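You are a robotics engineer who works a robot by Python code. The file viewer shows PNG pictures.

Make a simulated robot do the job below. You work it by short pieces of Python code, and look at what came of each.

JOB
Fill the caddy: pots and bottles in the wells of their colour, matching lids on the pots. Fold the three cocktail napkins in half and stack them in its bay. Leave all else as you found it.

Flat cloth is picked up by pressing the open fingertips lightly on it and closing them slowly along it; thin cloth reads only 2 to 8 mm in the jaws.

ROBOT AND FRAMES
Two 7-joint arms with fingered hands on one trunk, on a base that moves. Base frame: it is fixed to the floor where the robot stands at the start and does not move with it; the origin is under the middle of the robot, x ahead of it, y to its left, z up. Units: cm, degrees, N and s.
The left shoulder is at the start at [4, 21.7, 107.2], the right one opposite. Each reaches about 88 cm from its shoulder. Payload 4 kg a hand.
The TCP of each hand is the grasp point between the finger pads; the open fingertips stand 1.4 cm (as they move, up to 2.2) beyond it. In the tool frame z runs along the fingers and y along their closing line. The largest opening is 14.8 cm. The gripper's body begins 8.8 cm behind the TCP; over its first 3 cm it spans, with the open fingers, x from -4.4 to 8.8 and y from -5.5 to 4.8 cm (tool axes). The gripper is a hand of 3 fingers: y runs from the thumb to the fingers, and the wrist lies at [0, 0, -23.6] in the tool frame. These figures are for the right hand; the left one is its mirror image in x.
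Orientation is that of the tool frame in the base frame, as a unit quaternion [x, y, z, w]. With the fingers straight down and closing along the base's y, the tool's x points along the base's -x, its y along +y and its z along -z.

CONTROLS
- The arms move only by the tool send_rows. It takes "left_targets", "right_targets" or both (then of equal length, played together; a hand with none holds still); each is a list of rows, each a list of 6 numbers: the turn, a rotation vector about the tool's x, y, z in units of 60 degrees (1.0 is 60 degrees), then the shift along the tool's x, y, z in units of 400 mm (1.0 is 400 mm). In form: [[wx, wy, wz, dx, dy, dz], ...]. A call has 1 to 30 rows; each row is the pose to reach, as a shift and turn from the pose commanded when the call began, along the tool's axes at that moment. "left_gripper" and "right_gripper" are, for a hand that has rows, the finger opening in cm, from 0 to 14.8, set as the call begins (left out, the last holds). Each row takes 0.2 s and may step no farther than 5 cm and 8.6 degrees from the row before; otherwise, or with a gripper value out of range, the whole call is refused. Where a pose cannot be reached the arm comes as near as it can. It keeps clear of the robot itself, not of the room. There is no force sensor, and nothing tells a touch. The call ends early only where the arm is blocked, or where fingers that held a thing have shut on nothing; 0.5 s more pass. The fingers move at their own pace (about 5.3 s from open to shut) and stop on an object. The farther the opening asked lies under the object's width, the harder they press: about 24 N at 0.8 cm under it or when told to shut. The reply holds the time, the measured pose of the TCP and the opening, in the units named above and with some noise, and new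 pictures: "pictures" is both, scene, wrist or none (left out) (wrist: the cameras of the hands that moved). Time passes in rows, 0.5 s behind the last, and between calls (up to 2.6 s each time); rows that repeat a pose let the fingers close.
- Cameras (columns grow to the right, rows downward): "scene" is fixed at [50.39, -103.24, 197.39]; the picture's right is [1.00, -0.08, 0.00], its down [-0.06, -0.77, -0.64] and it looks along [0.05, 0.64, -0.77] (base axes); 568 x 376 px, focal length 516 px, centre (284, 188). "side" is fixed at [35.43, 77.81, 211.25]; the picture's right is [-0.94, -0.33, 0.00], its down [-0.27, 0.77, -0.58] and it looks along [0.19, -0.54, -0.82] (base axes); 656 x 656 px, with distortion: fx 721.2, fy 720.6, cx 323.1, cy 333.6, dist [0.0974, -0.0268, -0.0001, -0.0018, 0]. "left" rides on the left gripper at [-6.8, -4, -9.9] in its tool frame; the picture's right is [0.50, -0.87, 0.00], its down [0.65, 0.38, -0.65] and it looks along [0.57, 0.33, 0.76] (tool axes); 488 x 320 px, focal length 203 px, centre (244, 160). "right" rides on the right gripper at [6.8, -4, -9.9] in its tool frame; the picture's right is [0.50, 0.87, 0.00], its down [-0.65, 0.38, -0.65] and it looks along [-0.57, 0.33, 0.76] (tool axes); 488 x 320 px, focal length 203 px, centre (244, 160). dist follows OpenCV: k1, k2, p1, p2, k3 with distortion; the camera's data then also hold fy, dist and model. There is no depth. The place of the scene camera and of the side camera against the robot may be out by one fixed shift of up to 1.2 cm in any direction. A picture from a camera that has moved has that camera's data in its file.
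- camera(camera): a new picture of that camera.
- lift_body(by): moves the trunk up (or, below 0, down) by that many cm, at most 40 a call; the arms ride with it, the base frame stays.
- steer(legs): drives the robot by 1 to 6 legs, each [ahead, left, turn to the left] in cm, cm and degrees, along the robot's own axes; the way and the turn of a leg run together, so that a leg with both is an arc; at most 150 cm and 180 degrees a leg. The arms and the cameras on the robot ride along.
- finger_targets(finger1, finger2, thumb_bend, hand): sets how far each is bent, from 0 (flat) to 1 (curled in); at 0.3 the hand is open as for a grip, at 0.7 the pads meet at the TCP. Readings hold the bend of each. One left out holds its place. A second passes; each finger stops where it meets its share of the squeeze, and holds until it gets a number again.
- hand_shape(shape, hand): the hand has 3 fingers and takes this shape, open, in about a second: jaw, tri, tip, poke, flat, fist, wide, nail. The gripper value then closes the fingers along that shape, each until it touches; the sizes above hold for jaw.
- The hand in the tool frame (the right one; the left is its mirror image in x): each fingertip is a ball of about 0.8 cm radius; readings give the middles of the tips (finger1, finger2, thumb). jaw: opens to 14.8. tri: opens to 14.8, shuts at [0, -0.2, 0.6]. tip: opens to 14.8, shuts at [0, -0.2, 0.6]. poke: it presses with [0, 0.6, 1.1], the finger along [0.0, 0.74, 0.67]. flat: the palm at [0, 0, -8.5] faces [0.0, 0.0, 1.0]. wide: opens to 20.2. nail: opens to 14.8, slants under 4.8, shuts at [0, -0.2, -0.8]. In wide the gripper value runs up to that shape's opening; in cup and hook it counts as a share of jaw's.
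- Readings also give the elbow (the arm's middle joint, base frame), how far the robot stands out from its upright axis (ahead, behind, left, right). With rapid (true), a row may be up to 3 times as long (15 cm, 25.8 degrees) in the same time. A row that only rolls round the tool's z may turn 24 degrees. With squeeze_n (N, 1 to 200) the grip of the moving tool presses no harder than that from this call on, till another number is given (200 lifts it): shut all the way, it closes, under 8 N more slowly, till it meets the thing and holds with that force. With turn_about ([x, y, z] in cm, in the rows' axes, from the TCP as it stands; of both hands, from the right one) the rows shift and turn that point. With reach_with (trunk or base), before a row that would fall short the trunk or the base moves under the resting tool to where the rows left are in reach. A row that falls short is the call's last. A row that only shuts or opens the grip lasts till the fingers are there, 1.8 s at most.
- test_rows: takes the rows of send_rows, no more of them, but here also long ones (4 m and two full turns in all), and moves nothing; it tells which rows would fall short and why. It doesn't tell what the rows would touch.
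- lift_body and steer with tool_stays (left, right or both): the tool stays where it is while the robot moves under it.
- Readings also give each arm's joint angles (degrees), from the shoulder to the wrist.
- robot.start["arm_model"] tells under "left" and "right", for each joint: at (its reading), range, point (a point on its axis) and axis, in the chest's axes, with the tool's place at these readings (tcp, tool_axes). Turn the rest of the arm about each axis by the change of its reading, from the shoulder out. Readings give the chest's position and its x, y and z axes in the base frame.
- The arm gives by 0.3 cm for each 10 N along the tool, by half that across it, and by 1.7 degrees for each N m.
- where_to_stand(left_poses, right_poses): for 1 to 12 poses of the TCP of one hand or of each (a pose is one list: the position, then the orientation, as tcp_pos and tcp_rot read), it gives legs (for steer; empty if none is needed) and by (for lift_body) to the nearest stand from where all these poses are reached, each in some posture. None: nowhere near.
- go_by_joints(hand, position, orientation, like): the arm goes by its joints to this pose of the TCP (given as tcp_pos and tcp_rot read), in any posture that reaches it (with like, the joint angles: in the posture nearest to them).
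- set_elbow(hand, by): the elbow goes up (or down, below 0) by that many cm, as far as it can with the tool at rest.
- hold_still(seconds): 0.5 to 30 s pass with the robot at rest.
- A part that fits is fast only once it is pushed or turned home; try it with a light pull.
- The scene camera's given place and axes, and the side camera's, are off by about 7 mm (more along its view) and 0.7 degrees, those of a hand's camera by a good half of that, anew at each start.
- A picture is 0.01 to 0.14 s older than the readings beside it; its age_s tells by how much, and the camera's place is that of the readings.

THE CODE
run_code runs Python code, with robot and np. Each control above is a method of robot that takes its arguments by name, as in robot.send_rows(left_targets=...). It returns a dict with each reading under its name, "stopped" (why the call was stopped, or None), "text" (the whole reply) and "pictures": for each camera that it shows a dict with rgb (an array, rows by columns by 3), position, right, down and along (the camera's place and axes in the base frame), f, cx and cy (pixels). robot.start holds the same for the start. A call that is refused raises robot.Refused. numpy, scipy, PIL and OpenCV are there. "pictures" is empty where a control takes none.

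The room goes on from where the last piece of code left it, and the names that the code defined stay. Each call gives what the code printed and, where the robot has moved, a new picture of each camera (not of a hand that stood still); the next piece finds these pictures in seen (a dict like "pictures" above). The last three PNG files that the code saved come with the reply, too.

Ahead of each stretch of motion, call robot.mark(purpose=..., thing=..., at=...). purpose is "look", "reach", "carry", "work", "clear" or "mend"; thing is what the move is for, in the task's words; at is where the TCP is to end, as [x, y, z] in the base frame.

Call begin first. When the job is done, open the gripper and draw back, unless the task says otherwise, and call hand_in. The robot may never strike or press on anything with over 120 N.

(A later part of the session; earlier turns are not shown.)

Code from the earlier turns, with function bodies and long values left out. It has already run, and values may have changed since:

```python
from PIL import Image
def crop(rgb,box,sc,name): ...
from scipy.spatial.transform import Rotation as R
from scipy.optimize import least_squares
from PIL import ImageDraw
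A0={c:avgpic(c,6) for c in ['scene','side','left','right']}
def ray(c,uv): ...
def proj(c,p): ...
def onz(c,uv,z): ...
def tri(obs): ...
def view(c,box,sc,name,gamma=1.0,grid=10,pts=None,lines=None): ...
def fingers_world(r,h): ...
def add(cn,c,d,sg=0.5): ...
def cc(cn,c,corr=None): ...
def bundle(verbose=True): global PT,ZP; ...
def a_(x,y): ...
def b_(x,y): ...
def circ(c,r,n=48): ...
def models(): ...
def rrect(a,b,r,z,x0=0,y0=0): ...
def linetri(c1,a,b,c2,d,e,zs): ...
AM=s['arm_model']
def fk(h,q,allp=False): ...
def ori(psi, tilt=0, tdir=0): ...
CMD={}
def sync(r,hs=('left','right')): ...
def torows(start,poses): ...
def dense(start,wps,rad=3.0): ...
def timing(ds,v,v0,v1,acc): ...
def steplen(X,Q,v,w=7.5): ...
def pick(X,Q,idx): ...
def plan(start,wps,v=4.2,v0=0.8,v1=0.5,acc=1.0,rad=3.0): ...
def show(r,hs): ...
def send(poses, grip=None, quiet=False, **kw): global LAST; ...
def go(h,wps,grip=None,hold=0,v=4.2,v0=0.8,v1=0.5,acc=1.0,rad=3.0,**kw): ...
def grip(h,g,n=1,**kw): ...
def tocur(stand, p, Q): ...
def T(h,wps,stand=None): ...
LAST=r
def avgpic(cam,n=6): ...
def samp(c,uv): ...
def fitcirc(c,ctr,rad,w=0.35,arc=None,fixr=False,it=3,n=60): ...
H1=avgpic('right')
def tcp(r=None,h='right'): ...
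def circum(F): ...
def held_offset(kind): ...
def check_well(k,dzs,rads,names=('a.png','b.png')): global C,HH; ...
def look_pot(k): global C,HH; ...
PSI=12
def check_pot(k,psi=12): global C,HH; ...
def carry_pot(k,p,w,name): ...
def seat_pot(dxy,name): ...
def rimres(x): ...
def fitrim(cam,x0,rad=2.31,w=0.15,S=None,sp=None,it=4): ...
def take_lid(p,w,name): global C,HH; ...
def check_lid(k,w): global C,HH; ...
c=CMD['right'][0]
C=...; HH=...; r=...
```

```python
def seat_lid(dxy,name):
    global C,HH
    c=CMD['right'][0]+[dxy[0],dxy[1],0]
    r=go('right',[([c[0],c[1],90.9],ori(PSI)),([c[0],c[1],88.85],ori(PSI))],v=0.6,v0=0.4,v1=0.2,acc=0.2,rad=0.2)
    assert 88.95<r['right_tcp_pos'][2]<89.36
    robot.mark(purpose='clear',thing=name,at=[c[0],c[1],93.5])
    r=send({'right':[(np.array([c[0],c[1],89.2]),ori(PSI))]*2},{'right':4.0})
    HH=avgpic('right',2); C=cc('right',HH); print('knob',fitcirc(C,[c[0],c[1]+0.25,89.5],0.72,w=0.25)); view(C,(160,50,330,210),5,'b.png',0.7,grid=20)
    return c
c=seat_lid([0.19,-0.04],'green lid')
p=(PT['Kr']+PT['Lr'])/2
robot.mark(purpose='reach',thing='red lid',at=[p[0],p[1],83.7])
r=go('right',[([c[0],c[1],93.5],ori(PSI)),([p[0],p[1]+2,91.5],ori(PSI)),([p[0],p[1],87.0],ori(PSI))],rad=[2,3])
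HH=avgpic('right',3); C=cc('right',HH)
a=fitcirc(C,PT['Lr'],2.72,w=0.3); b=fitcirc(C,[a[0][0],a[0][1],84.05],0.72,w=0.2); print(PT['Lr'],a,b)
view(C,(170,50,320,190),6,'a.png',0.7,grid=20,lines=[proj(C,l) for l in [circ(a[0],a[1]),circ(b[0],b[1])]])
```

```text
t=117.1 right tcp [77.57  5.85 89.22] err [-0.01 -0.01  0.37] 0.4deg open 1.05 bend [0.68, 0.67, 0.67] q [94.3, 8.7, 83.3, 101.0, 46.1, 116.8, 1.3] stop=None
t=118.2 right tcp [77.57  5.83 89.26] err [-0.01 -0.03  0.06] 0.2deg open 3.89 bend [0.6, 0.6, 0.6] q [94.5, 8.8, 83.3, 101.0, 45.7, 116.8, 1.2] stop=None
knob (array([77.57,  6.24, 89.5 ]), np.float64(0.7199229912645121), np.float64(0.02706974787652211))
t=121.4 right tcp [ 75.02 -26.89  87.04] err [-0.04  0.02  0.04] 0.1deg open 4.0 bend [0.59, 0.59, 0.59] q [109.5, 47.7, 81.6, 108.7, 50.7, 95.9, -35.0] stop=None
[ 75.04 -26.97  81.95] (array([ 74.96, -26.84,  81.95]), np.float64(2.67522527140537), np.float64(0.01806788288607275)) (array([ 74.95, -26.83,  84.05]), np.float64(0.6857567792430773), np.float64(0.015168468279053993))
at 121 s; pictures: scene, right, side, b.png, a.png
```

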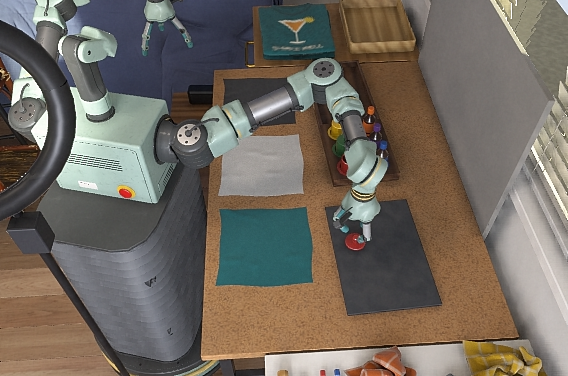

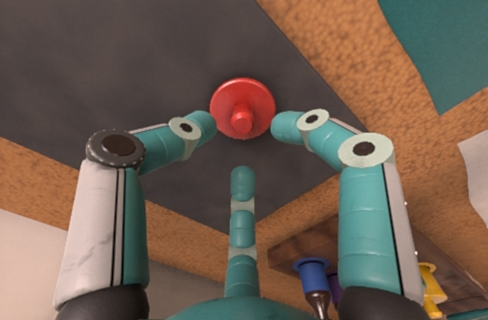

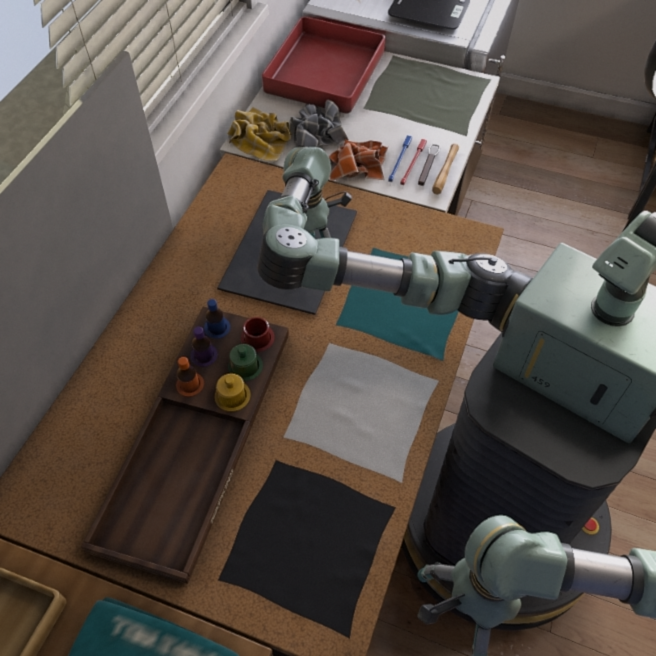

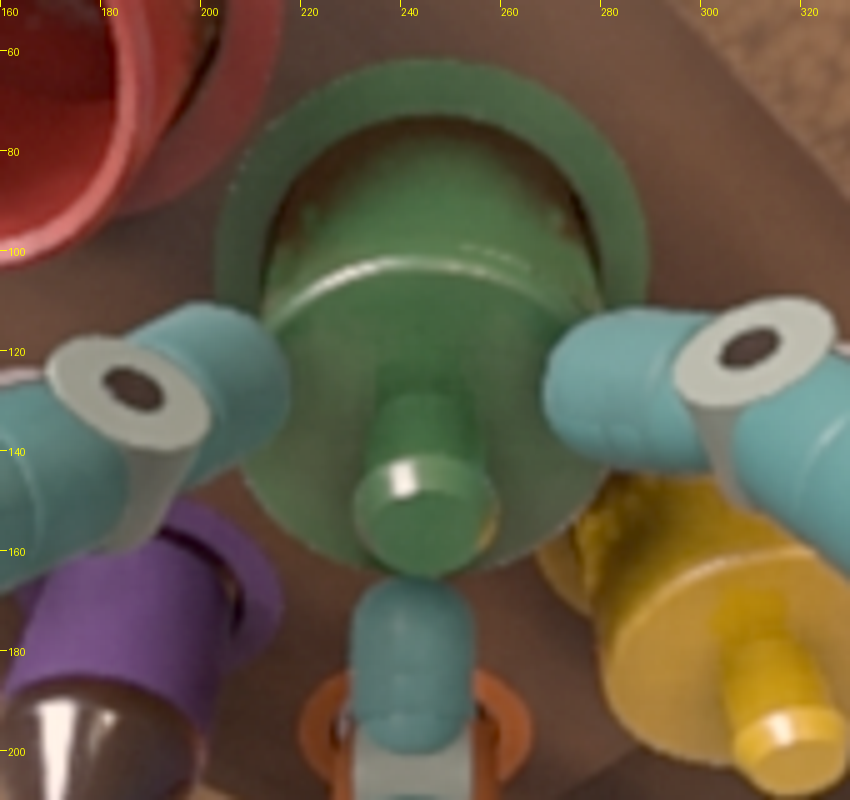

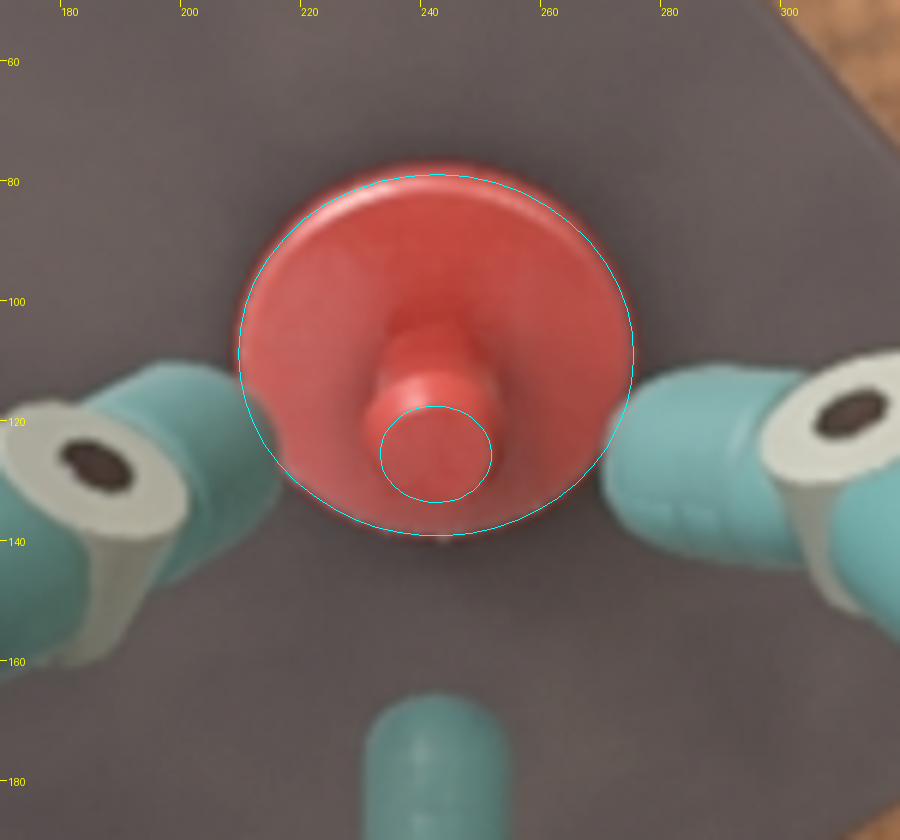

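```python
take_lid([75.1,-26.85],[77.62+0.13,-1.43-0.12],'red lid')
check_lid('r',[77.6,-1.42])
```

```text
t=122.4 right tcp [ 75.04 -26.89  83.78] err [-0.06 -0.04  0.06] 0.2deg open 4.0 bend [0.59, 0.59, 0.59] q [105.8, 48.9, 87.8, 109.0, 55.8, 92.6, -34.4] stop=None
t=124.4 right tcp [ 75.04 -26.89  83.76] err [-0.06 -0.04  0.04] 0.1deg open 1.27 bend [0.67, 0.67, 0.67] q [105.7, 48.9, 87.9, 109.1, 55.9, 92.6, -34.4] stop=None
[[1.22, 0.68, 0.52], [-1.21, 0.75, 0.66], [-0.04, -1.32, 0.47]]
t=127.2 right tcp [77.73 -1.57 91.48] err [-0.02  0.04  0.08] 0.1deg open 1.22 bend [0.68, 0.67, 0.67] q [99.5, 15.5, 81.8, 105.2, 42.3, 113.8, -8.5] stop=None
tcp [77.73 -1.57 91.48] fingers centre [0.02 0.  ] [77.71 -1.57 91.48]
disc (array([77.57, -1.39, 89.58]), 2.72, np.float64(0.015214489946849374))
knob (array([77.63, -1.41, 91.81]), np.float64(0.7276303573234215), np.float64(0.020088467728811177))
rim (array([77.57, -1.28, 87.25]), 2.63, np.float64(0.024439218001103047))
at 127 s; pictures: scene, right, side, a.png, b.png
```

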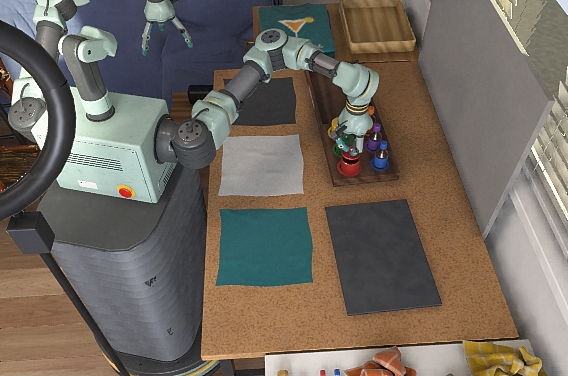

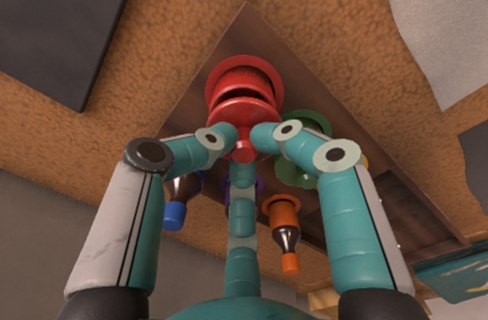

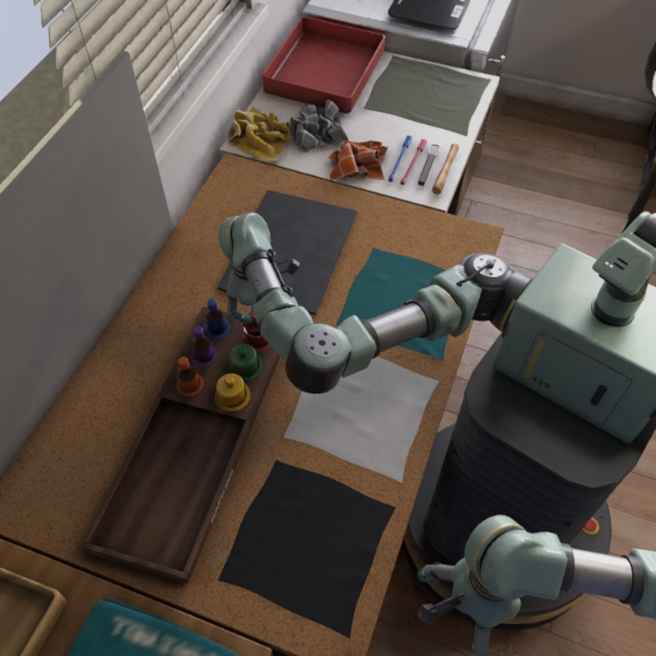

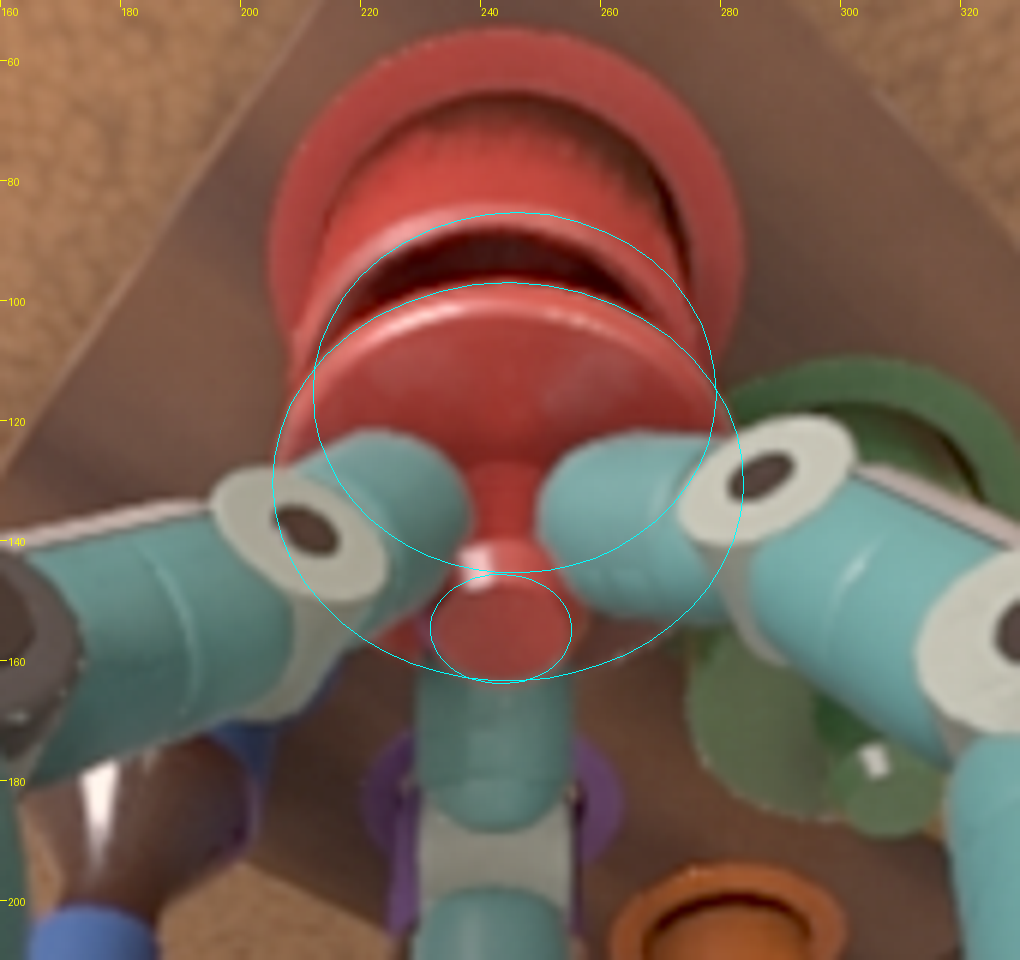

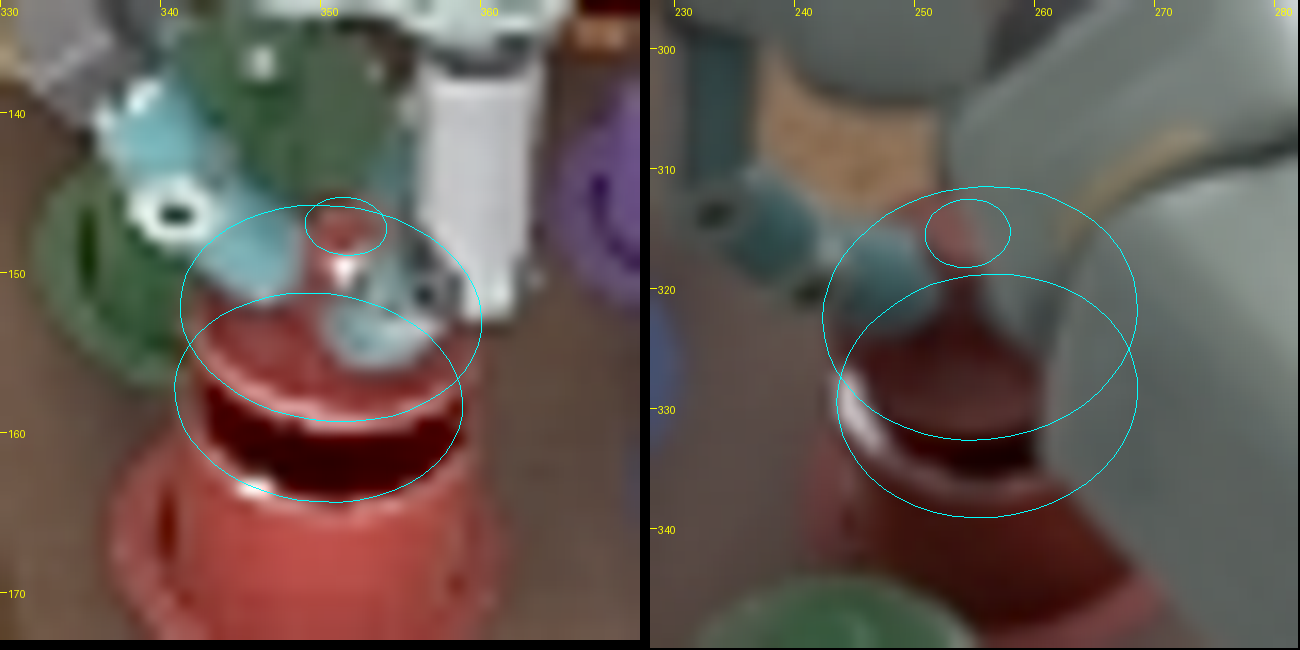

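```python
print(fitcirc(C,[77.65,-1.52,87.25],2.31,w=0.15,arc=(185,260),fixr=True), fitcirc(C,[77.66,-1.55,87.25],2.63,w=0.1,arc=(170,275),fixr=True), fitcirc(C,[77.6,-1.42,83.55],3.67,w=0.2,arc=(140,300),fixr=True))
```

```text
(array([77.62, -1.58, 87.25]), 2.31, np.float64(0.008717626133232237)) (array([77.65, -1.54, 87.25]), 2.63, np.float64(0.006774634609753694)) (array([77.64, -1.4 , 83.55]), 3.67, np.float64(0.01942228218340203))
at 127 s; pictures: none, as the robot has not moved
```

```python
c=seat_lid([0.04,-0.14],'red lid')
```

```text
t=129.0 right tcp [77.77 -1.77 89.19] err [-0.02 -0.02  0.34] 0.3deg open 1.3 bend [0.68, 0.68, 0.67] q [96.2, 15.9, 83.7, 106.0, 46.0, 113.2, -8.9] stop=None
t=130.1 right tcp [77.76 -1.79 89.23] err [-0.03 -0.04  0.03] 0.1deg open 3.97 bend [0.6, 0.6, 0.59] q [96.5, 16.0, 83.7, 106.0, 45.7, 113.2, -9.1] stop=None
knob (array([77.74, -1.5 , 89.5 ]), np.float64(0.7121318682697308), np.float64(0.01137773743287035))
at 130 s; pictures: scene, right, side, b.png
```

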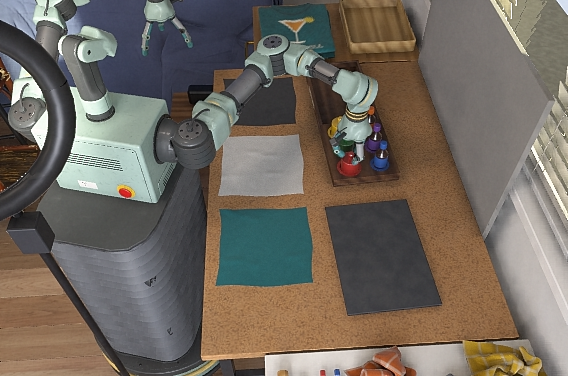

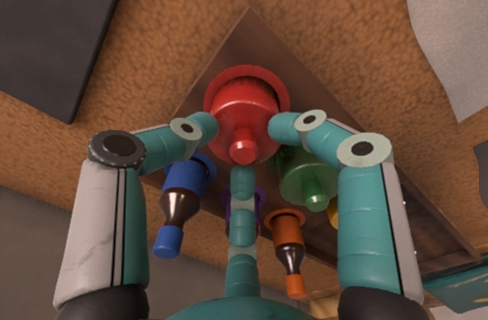

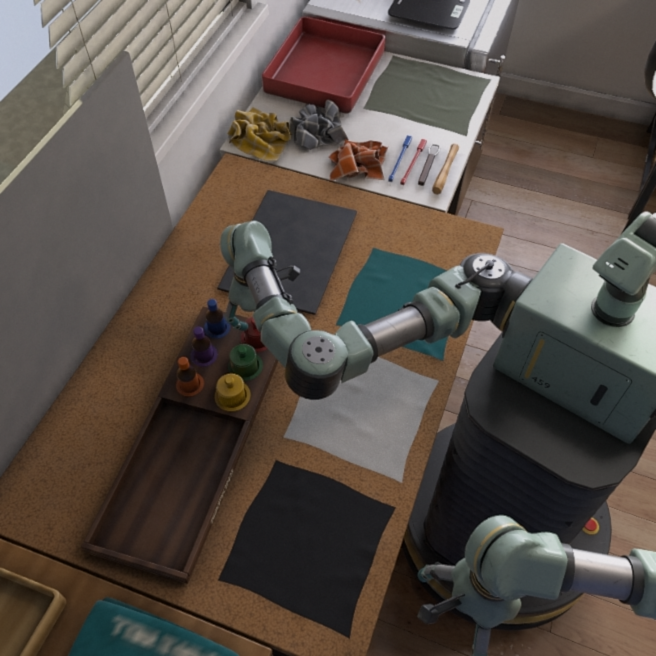

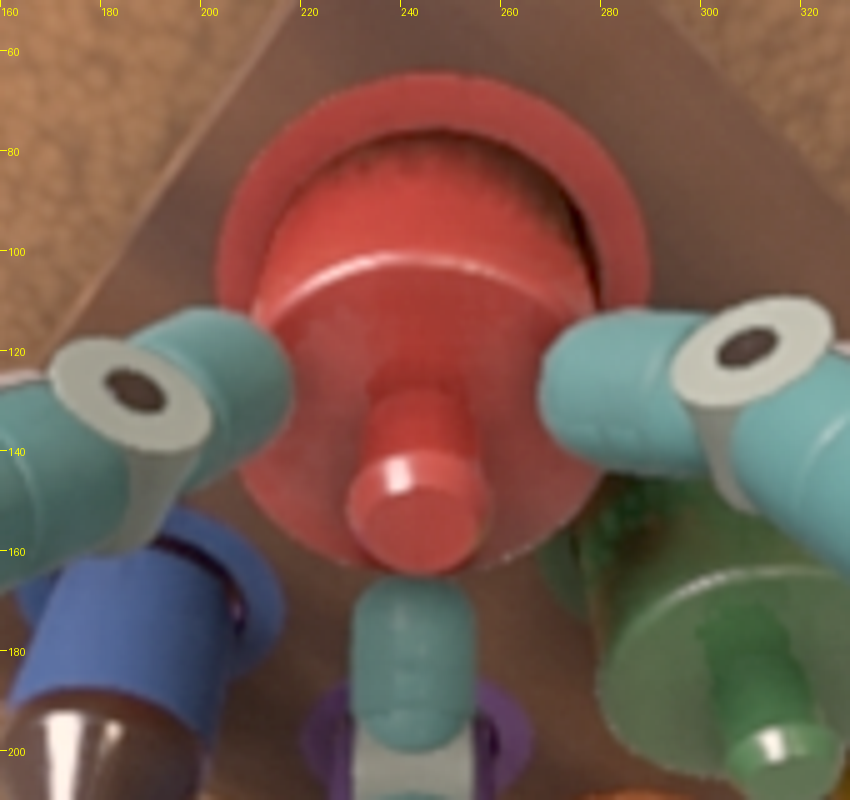

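```python
def topview(cam,xr,yr,z,sc=12,gamma=0.7):
    xs=np.arange(xr[1],xr[0],-1/sc); ys=np.arange(yr[1],yr[0],-1/sc)
    X=np.stack(np.broadcast_arrays(xs[:,None],ys[None,:],z),-1).astype(float)
    uv=proj(cam,X); I=samp(cam,uv); H_,W_=cam['rgb'].shape[:2]
    ok=((X-cam['position'])@cam['along']>0)&(uv[...,0]>0)&(uv[...,0]<W_)&(uv[...,1]>0)&(uv[...,1]<H_)
    return (255*(I*ok[...,None]/255)**gamma).astype(np.uint8)
def savetop(cam,xr,yr,z,name,sc=12,gamma=0.7,step=5,lines=None):
    im=Image.fromarray(topview(cam,xr,yr,z,sc,gamma)); d=ImageDraw.Draw(im)
    for x in range(int(np.ceil(xr[0]/step))*step,int(xr[1])+1,step):
        v=(xr[1]-x)*sc; d.line([(0,v),(8,v)],fill=(255,255,0)); d.text((10,v-5),str(x),fill=(255,255,0))
        for y in range(int(np.ceil(yr[0]/step))*step,int(yr[1])+1,step):
            u=(yr[1]-y)*sc; d.line([(u-2,v),(u+2,v)],fill=(255,255,0)); d.line([(u,v-2),(u,v+2)],fill=(255,255,0))
    for y in range(int(np.ceil(yr[0]/step))*step,int(yr[1])+1,step):
        u=(yr[1]-y)*sc; d.text((u-5,2),str(y),fill=(255,255,0))
    for L in (lines or []): d.line([((yr[1]-p[1])*sc,(xr[1]-p[0])*sc) for p in L],fill=(0,255,255))
    if name: im.save(name)
    return im
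S=cc('scene',avgpic('scene',5)); D=cc('side',avgpic('side',4))
savetop(S,(32,70),(-42,52),80.2,'a.png',sc=15)
view(cc('scene',A0['scene']),(140,40,250,190),8,'b.png',0.5)
for z in (0,20,40,60): print(z,[onz(S,uv,z)[:2] for uv in [(168,141),(173,93),(166,143),(176,155),(189,95)]])
RC0=cc('right',A0['right']); C1=cc('right',H1)
for z in (0,20,40): print('cam0',z,[onz(RC0,uv,z)[:2] for uv in [(366,140),(337,175),(235,47),(209,67)]])
view(RC0,(310,110,400,210),9,'c.png',0.5)
```

```text
0 [array([  3.53, 101.32]), array([  4.32, 141.62]), array([ 2.53, 99.88]), array([ 8.32, 90.32]), array([ 13.83, 138.83])]
20 [array([ 8.22, 80.62]), array([  8.93, 116.85]), array([ 7.32, 79.33]), array([12.52, 70.74]), array([ 17.47, 114.34])]
40 [array([12.91, 59.92]), array([13.54, 92.08]), array([12.11, 58.78]), array([16.73, 51.15]), array([21.12, 89.85])]
60 [array([17.6 , 39.23]), array([18.15, 67.3 ]), array([16.9 , 38.23]), array([20.93, 31.57]), array([24.77, 65.36])]
cam0 0 [array([42.57, 50.96]), array([76.15, 59.76]), array([ 38.39, -51.98]), array([ 53.5, -59.2])]
cam0 20 [array([37.77, 31.16]), array([65.36, 38.39]), array([ 34.34, -53.41]), array([ 46.75, -59.34])]
cam0 40 [array([32.97, 11.36]), array([54.56, 17.02]), array([ 30.28, -54.84]), array([ 39.99, -59.47])]
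at 130 s; pictures: a.png, b.png, c.png
```

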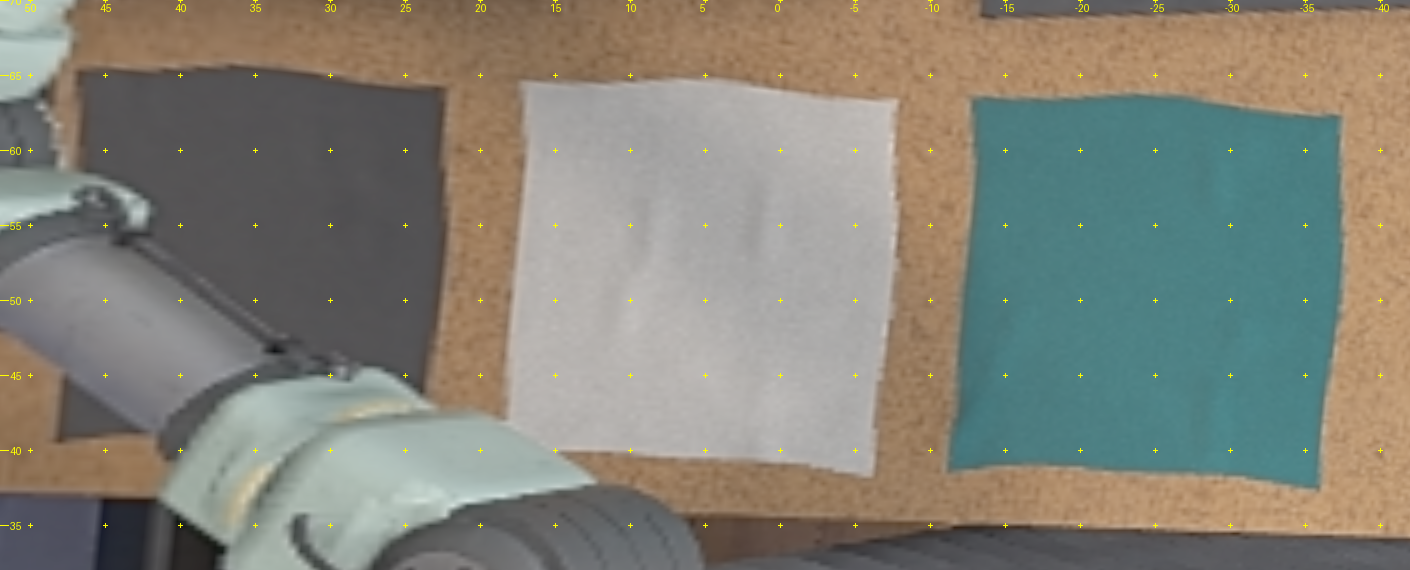

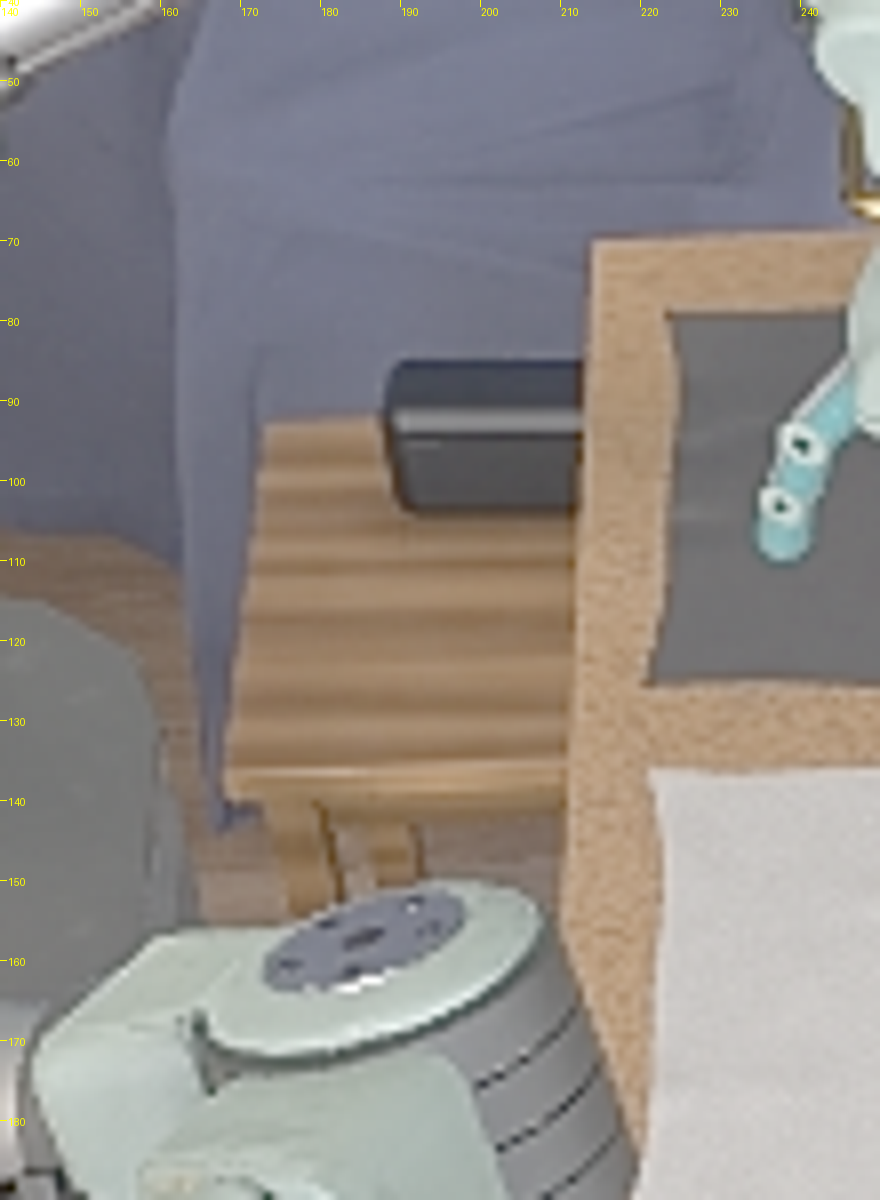

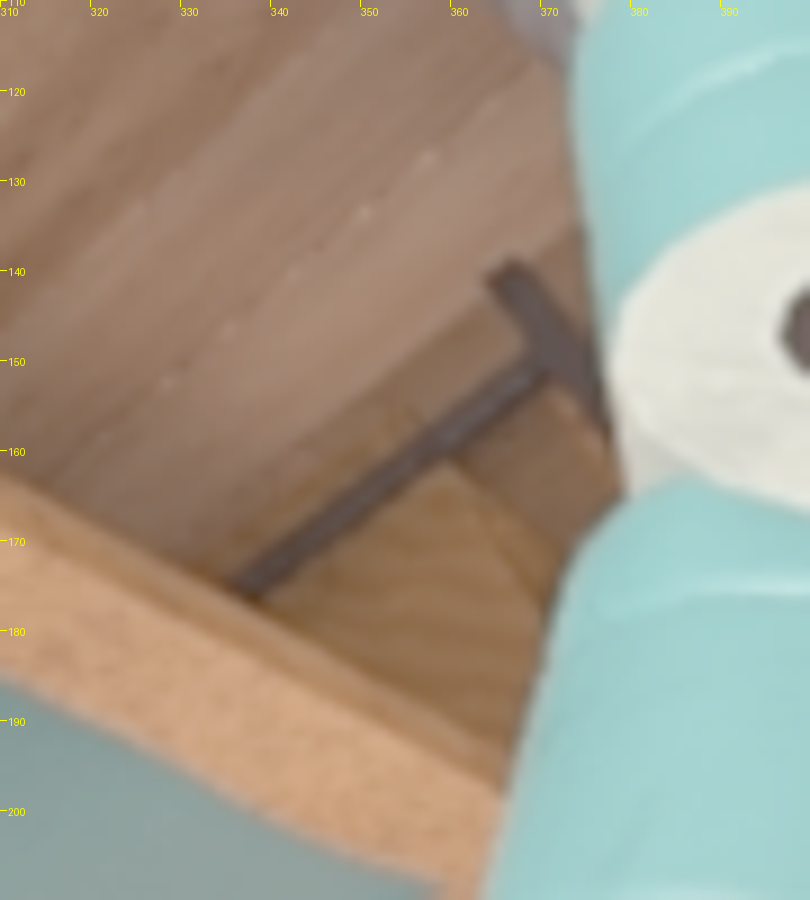

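```python
LH=cc('left',avgpic('left',3))
cand=[onz(S,(168.3,137),z) for z in (0,10,20,30,40,45,50,55,60)]
print(np.array(cand)); print(proj(LH,np.array(cand)))
ring=[circ([11.5,28,z],28) for z in (2,18)]
view(LH,(0,0,488,320),3,'a.png',0.5,grid=20,pts=proj(LH,np.array(cand)),lines=[proj(LH,l) for l in ring])
C1=cc('right',H1); print(proj(C1,np.array(cand)))
view(C1,(260,160,488,320),5,'b.png',0.5,grid=20,pts=proj(C1,np.array(cand)))
```

```text
[[  3.52 104.42   0.  ]
 [  5.87  93.92  10.  ]
 [  8.22  83.41  20.  ]
 [ 10.56  72.9   30.  ]
 [ 12.91  62.4   40.  ]
 [ 14.08  57.15  45.  ]
 [ 15.25  51.89  50.  ]
 [ 16.42  46.64  55.  ]
 [ 17.6   41.39  60.  ]]
[[ 78.01 -85.55]
 [ 96.14 -68.09]
 [116.53 -48.45]
 [139.64 -26.18]
 [166.06  -0.74]
 [180.74  13.4 ]
 [196.55  28.63]
 [213.62  45.07]
 [232.12  62.89]]
[[295.61 189.43]
 [300.61 190.13]
 [306.64 190.97]
 [314.08 192.01]
 [323.48 193.32]
 [329.18 194.11]
 [335.73 195.03]
 [343.36 196.09]
 [352.36 197.35]]
at 130 s; pictures: a.png, b.png
```

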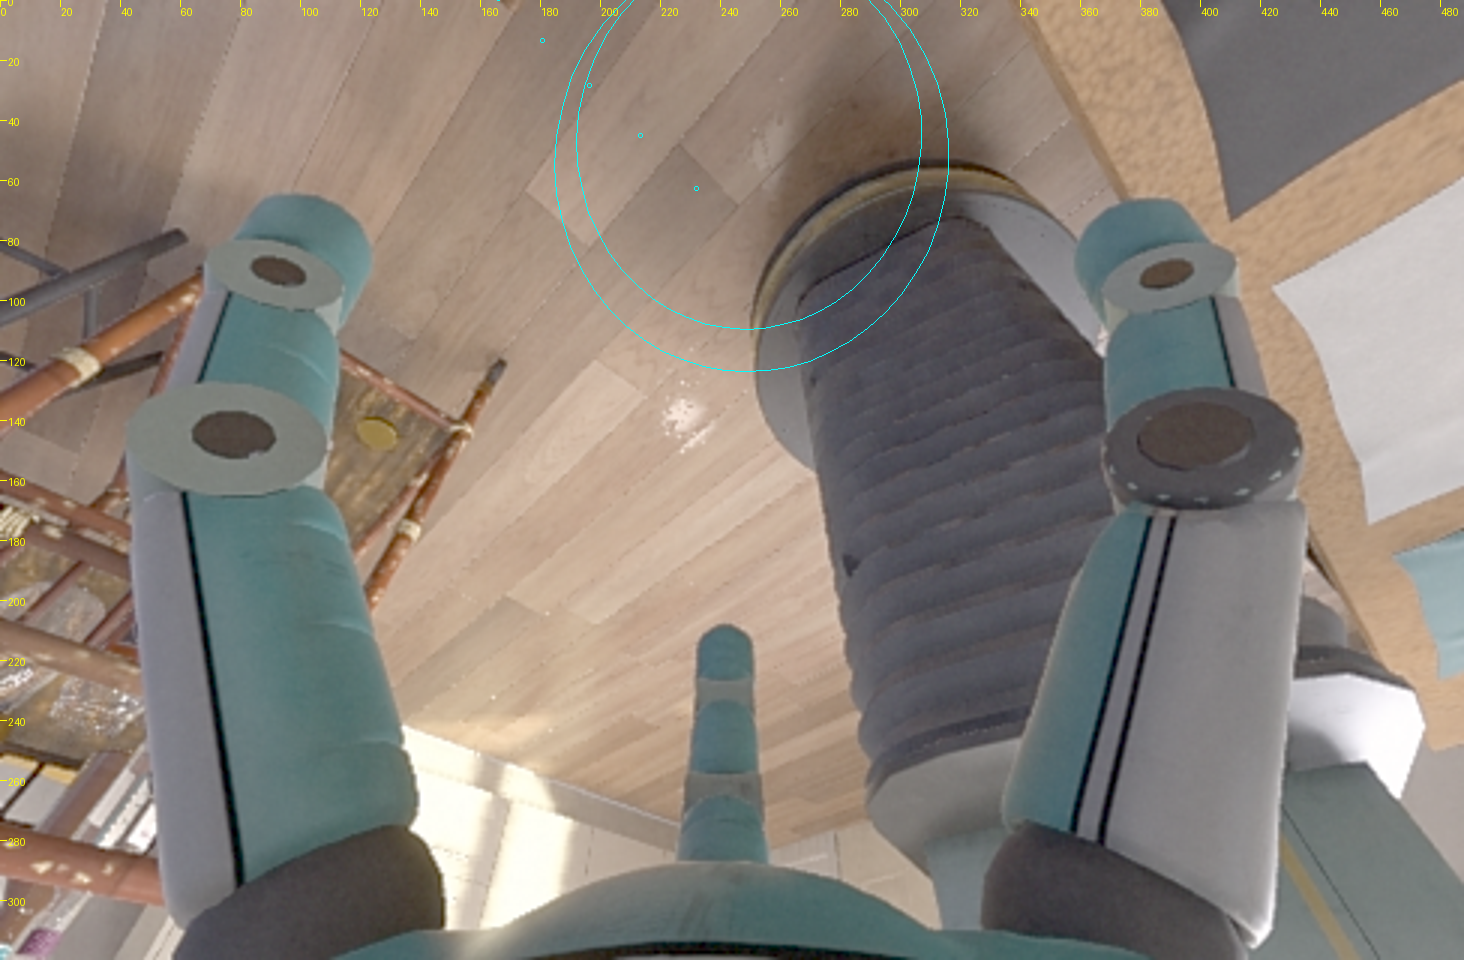

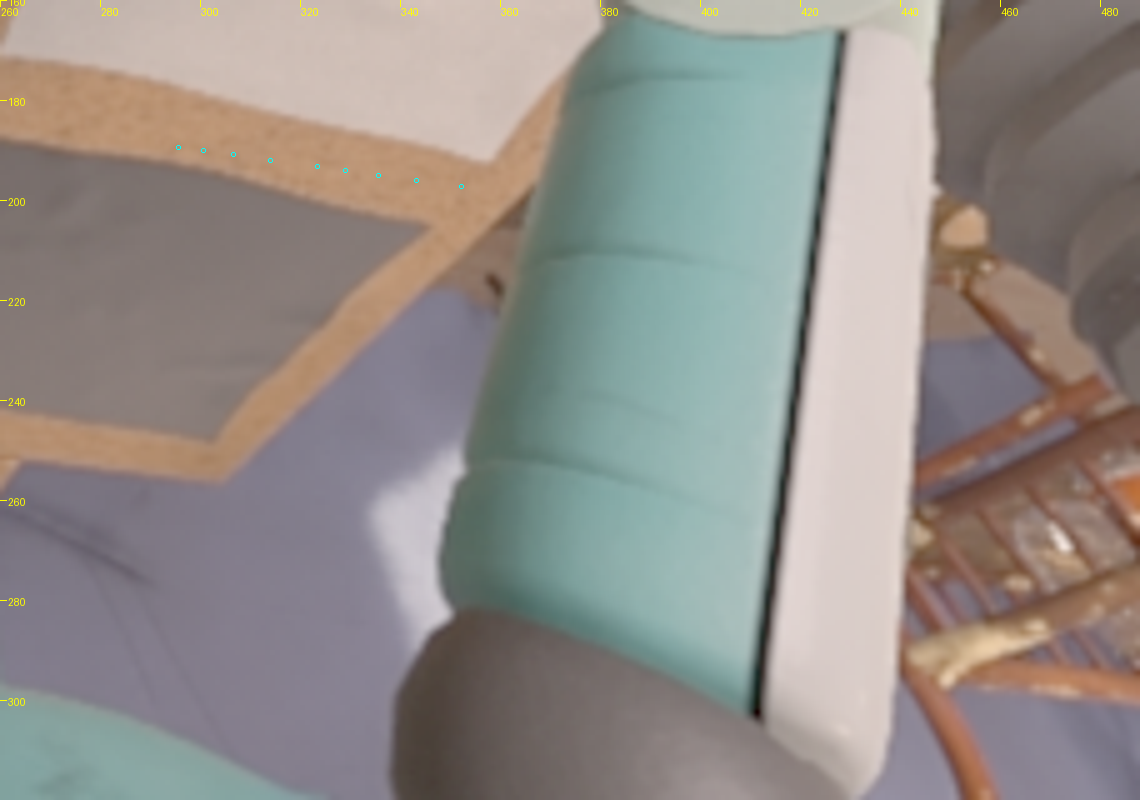

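```python
c=CMD['right'][0]
print(LAST['text'].split('right_joint')[1][:220])
print('A',T('right',[([c[0],c[1],94],ori(12)),([62,-21,94],ori(60)),([49.9,-37.3,92],ori(117))]))
st1=(8.3,-2,0); st2=(11.5,28,0)
sync(LAST,['left'])
def seqL(): return [tocur(st1,[51.1,-12.3,90],ori(57)),tocur(st1,[51.1,-12.3,81.5],ori(57)),tocur(st1,[51.1,-13.7,97],ori(57)),tocur(st2,[70,45.5,97],ori(60,15)),tocur(st2,[87.5,45.8,94],ori(62,32)),tocur(st2,[76.3,45.4,84],ori(62,20))]
def seqR(): return [tocur(st1,[49.9,-37.3,92],ori(117)),tocur(st1,[49.9,-37.3,81.5],ori(117)),tocur(st1,[49.9,-35.8,97],ori(117)),tocur(st2,[70,23.3,97],ori(120,15)),tocur(st2,[88.4,23.6,94],ori(122,32)),tocur(st2,[77.2,23.2,84],ori(122,20))]
print('L',T('left',seqL()))
print('R',T('right',[([c[0],c[1],94],ori(12)),([65,10,94],ori(100))]+seqR()))
```

```text
angles: [96.5, 16.0, 83.7, 106.0, 45.7, 113.2, -9.1]
right_elbow: [57.3, 17.1, 111.4]
right joints allow a turn about the tool's z of: [210.0, -270.0]
trunk travel left (down, up): [-24.2, 26.4]
robot x, y, heading: [12
A every row is in reach
right fingertips at the last pose, as now bent (base frame): [[49.8, -39.9, 91.5], [47.7, -35.8, 91.4], [52.3, -36.0, 91.5]]
L every row is in reach
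left fingertips at the last pose, as now bent (base frame): [[7.4, 60.6, 83.5], [17.6, 50.9, 81.2], [21.0, 63.8, 86.1]]
R right hand would fall short: row 6, 7, 8 (row 6: the arm would meet the robot's body; short by 27.2 cm and 288.0 degrees; the last pose is in reach with the trunk moved by -5.0 cm; with reach_with the robot looks for a place from which the rows are in reach)
right fingertips at the last pose, as now bent (base frame): [[39.5, 52.1, 83.6], [35.1, 51.1, 82.7], [36.2, 55.2, 84.3]]
at 130 s; pictures: scene, side
```

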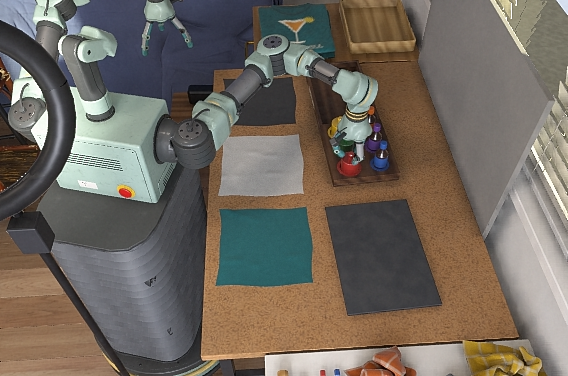

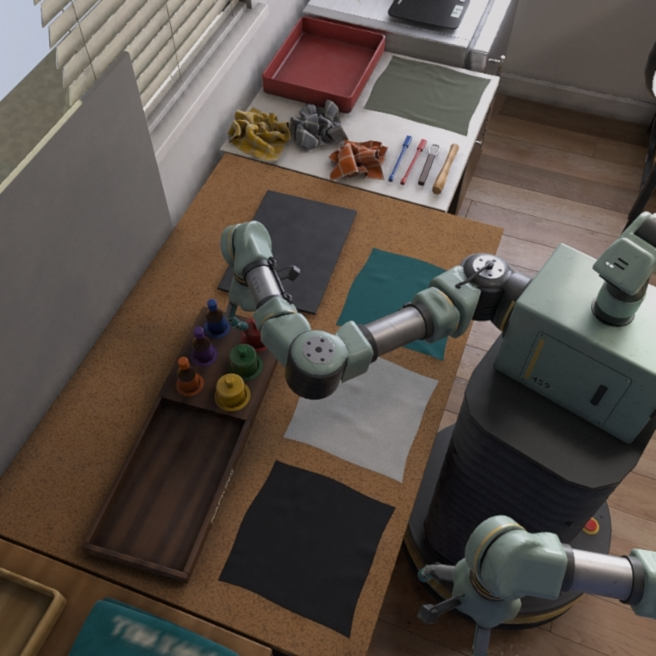

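```python
def tochest(stand,p,Q,zc=107.16):
    Rr=R.from_euler('z',-stand[2],degrees=True); return Rr.apply(np.array(p,float)-[stand[0],stand[1],zc])-[0.45,0,0],Rr*Q
def ik(h,p,Q,seed,w=0.004):
    lo,hi=np.array(AM[h]['range']).T
    def f(q):
        pp,Rm=fk(h,q); return np.r_[pp-p,np.degrees((R.from_matrix(Rm)*Q.inv()).as_rotvec())*0.5,w*(q-seed)]
    so=least_squares(f,np.clip(seed,lo+1,hi-1),bounds=(lo,hi)); return so.x,np.linalg.norm(so.fun[:6])
for h,seed,seq in [('left',np.array(LAST['left_joint angles']),[(st1,[51.1,-12.3,92],ori(57)),(st1,[51.1,-12.3,81.5],ori(57)),(st1,[51.1,-13.7,97],ori(57)),(st2,[70,45.5,97],ori(60,15)),(st2,[87.5,45.8,94],ori(62,32)),(st2,[76.3,45.4,84],ori(62,20)),(st2,[52,17.8,81.5],ori(57)),(st2,[53,47.5,81.5],ori(57))]),
                   ('right',np.array([100,60,-80,100,-100,110,-40.]),[(st1,[49.9,-37.3,92],ori(117)),(st1,[49.9,-37.3,81.5],ori(117)),(st1,[49.9,-35.8,97],ori(117)),(st2,[70,23.3,97],ori(120,15)),(st2,[88.4,23.6,94],ori(122,32)),(st2,[77.2,23.2,84],ori(122,20)),(st2,[51,-7.3,81.5],ori(117)),(st2,[52,22.6,81.5],ori(117))])]:
    for st_,p,Q in seq:
        seed,e=ik(h,*tochest(st_,p,Q),seed); pts=fk(h,seed,True)[2]
        print(h,p,np.round(seed),round(e,2),'elbow',pts[3]+[st_[0],st_[1],107.2])
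        if h=='right' and p[2]==92: LIKE=seed.copy()
```

```text
left [51.1, -12.3, 92] [  96.   -3.  -82.   87. -125.  121.   16.] 0.01 elbow [ 47.91  15.21 111.61]
left [51.1, -12.3, 81.5] [  85.   -2.  -88.   89. -132.  113.   21.] 0.0 elbow [ 48.07  15.5  104.12]
left [51.1, -13.7, 97] [ 102.   -5.  -81.   81. -123.  124.   12.] 0.0 elbow [ 47.01  13.49 115.29]
left [70, 45.5, 97] [ 102.   33.  -86.   90. -129.  113.  -10.] 0.0 elbow [ 46.56  67.06 114.32]
left [87.5, 45.8, 94] [  94.   19.  -83.   54. -135.   86.  -16.] 0.0 elbow [ 50.34  59.14 109.98]
left [76.3, 45.4, 84] [  87.   30.  -87.   81. -137.   94.   -3.] 0.0 elbow [ 48.19  65.3  105.85]
left [52, 17.8, 81.5] [  84.   -2.  -88.   94. -132.  113.   25.] 0.0 elbow [ 51.29  45.72 104.05]
left [53, 47.5, 81.5] [  86.   45.  -89.  121. -129.  109.    7.] 0.0 elbow [ 42.75  73.66 105.36]
right [49.9, -37.3, 92] [ 103.   66.  -91.  114. -122.  121.  -21.] 0.0 elbow [ 28.89 -55.71 111.25]
right [49.9, -37.3, 81.5] [  88.   67.  -92.  115. -125.  105.  -12.] 0.0 elbow [ 28.77 -56.01 106.77]
right [49.9, -35.8, 97] [ 110.   63.  -92.  112. -120.  128.  -22.] 0.0 elbow [ 29.91 -54.67 114.07]
right [70, 23.3, 97] [ 101.   16.  -85.   82. -131.  114.   -2.] 0.0 elbow [ 50.15  -0.76 114.85]
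right [88.4, 23.6, 94] [  95.   -1.  -84.   35. -135.   85.  -19.] 0.01 elbow [ 51.36   9.86 110.69]
right [77.2, 23.2, 84] [  88.   13.  -89.   70. -137.   95.   -1.] 0.0 elbow [ 51.29   1.35 106.32]
right [51, -7.3, 81.5] [  88.   70.  -92.  120. -126.  105.  -10.] 0.0 elbow [ 30.54 -26.71 106.81]
right [52, 22.6, 81.5] [  84.   23.  -87.  116. -132.  114.   28.] 0.0 elbow [ 49.58  -5.25 103.95]
at 130 s; pictures: none, as the robot has not moved
```

```python
st1=(8.3,1,0); cur=tuple(LAST['robot x, y, heading'])
qa,e=ik('right',*tochest(cur,[66,6,100],ori(40)),np.array(LAST['right_joint angles']))
pT,QT=tocur(st1,[49.9,-37.3,97],ori(117)); qb,e2=ik('right',*tochest(cur,pT,QT),LIKE); print(np.round(qa),np.round(qb),e,e2,pT)
Rw=R.from_euler('z',cur[2],degrees=True)
for u in np.linspace(0,1,9):
    p,Rm,pts=fk('right',qa+(qb-qa)*u,True); print(round(u,2),Rw.apply(p)+[cur[0],cur[1],107.2],'elbow',Rw.apply(pts[3])+[cur[0],cur[1],107.2],'z',Rw.apply(Rm[:,2]))
```

```text
[113.  -8.  81. 117.  29. 109. -23.] [ 112.   67.  -93.  108. -123.  130.  -32.] 0.0013431605626832417 0.0013164100292322243 [61.7  19.58 97.  ]
0.0 [ 65.87   5.57 100.04] elbow [ 42.37  20.63 122.43] z [-0. -0. -1.]
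0.12 [ 64.41  -8.23 108.84] elbow [ 47.57  18.47 123.23] z [-0.01 -0.26 -0.96]
0.25 [ 56.01 -17.08 117.48] elbow [ 52.15  15.85 123.53] z [-0.17 -0.45 -0.88]
0.38 [ 44.45 -17.75 124.32] elbow [ 56.19  12.95 123.27] z [-0.41 -0.46 -0.79]
0.5 [ 34.93 -10.06 127.63] elbow [ 59.8    9.82 122.45] z [-0.6  -0.31 -0.74]
0.62 [ 31.84   2.69 126.12] elbow [ 63.05   6.43 121.02] z [-0.65 -0.06 -0.76]
0.75 [ 36.81  14.99 119.57] elbow [ 65.94   2.66 119.01] z [-0.52  0.14 -0.84]
0.88 [ 48.09  21.47 109.12] elbow [ 68.35  -1.62 116.47] z [-0.27  0.17 -0.95]
1.0 [61.56 19.15 97.04] elbow [ 70.09  -6.49 113.5 ] z [ 0.  0. -1.]
at 130 s; pictures: none, as the robot has not moved
```

```python
c=CMD['right'][0]
robot.mark(purpose='clear',thing='red lid',at=[72,1,100])
r=go('right',[([c[0],c[1],96],ori(PSI)),([72,1,100],ori(25))],rad=3,v1=1.5)
pT,QT=tocur(st1,[49.9,-37.3,99],ori(117)); qb,e2=ik('right',*tochest(cur,pT,QT),LIKE)
robot.mark(purpose='reach',thing='teal napkin',at=[float(v) for v in pT])
try:
    r=robot.go_by_joints(hand='right',position=[float(v) for v in pT],orientation=[float(v) for v in QT.as_quat()],like=[float(v) for v in qb]); LAST=r; sync(r); print(r['text'])
except robot.Refused as ex: print('refused',ex)
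```

```text
t=131.8 right tcp [ 71.99   1.   100.07] err [-0.01  0.    0.07] 0.2deg open 4.08 bend [0.6, 0.6, 0.59] q [112.4, 4.5, 76.9, 110.5, 28.8, 112.2, -16.9] stop=None
refused it found no way there; nothing moved
at 132 s; pictures: scene, right, side
```

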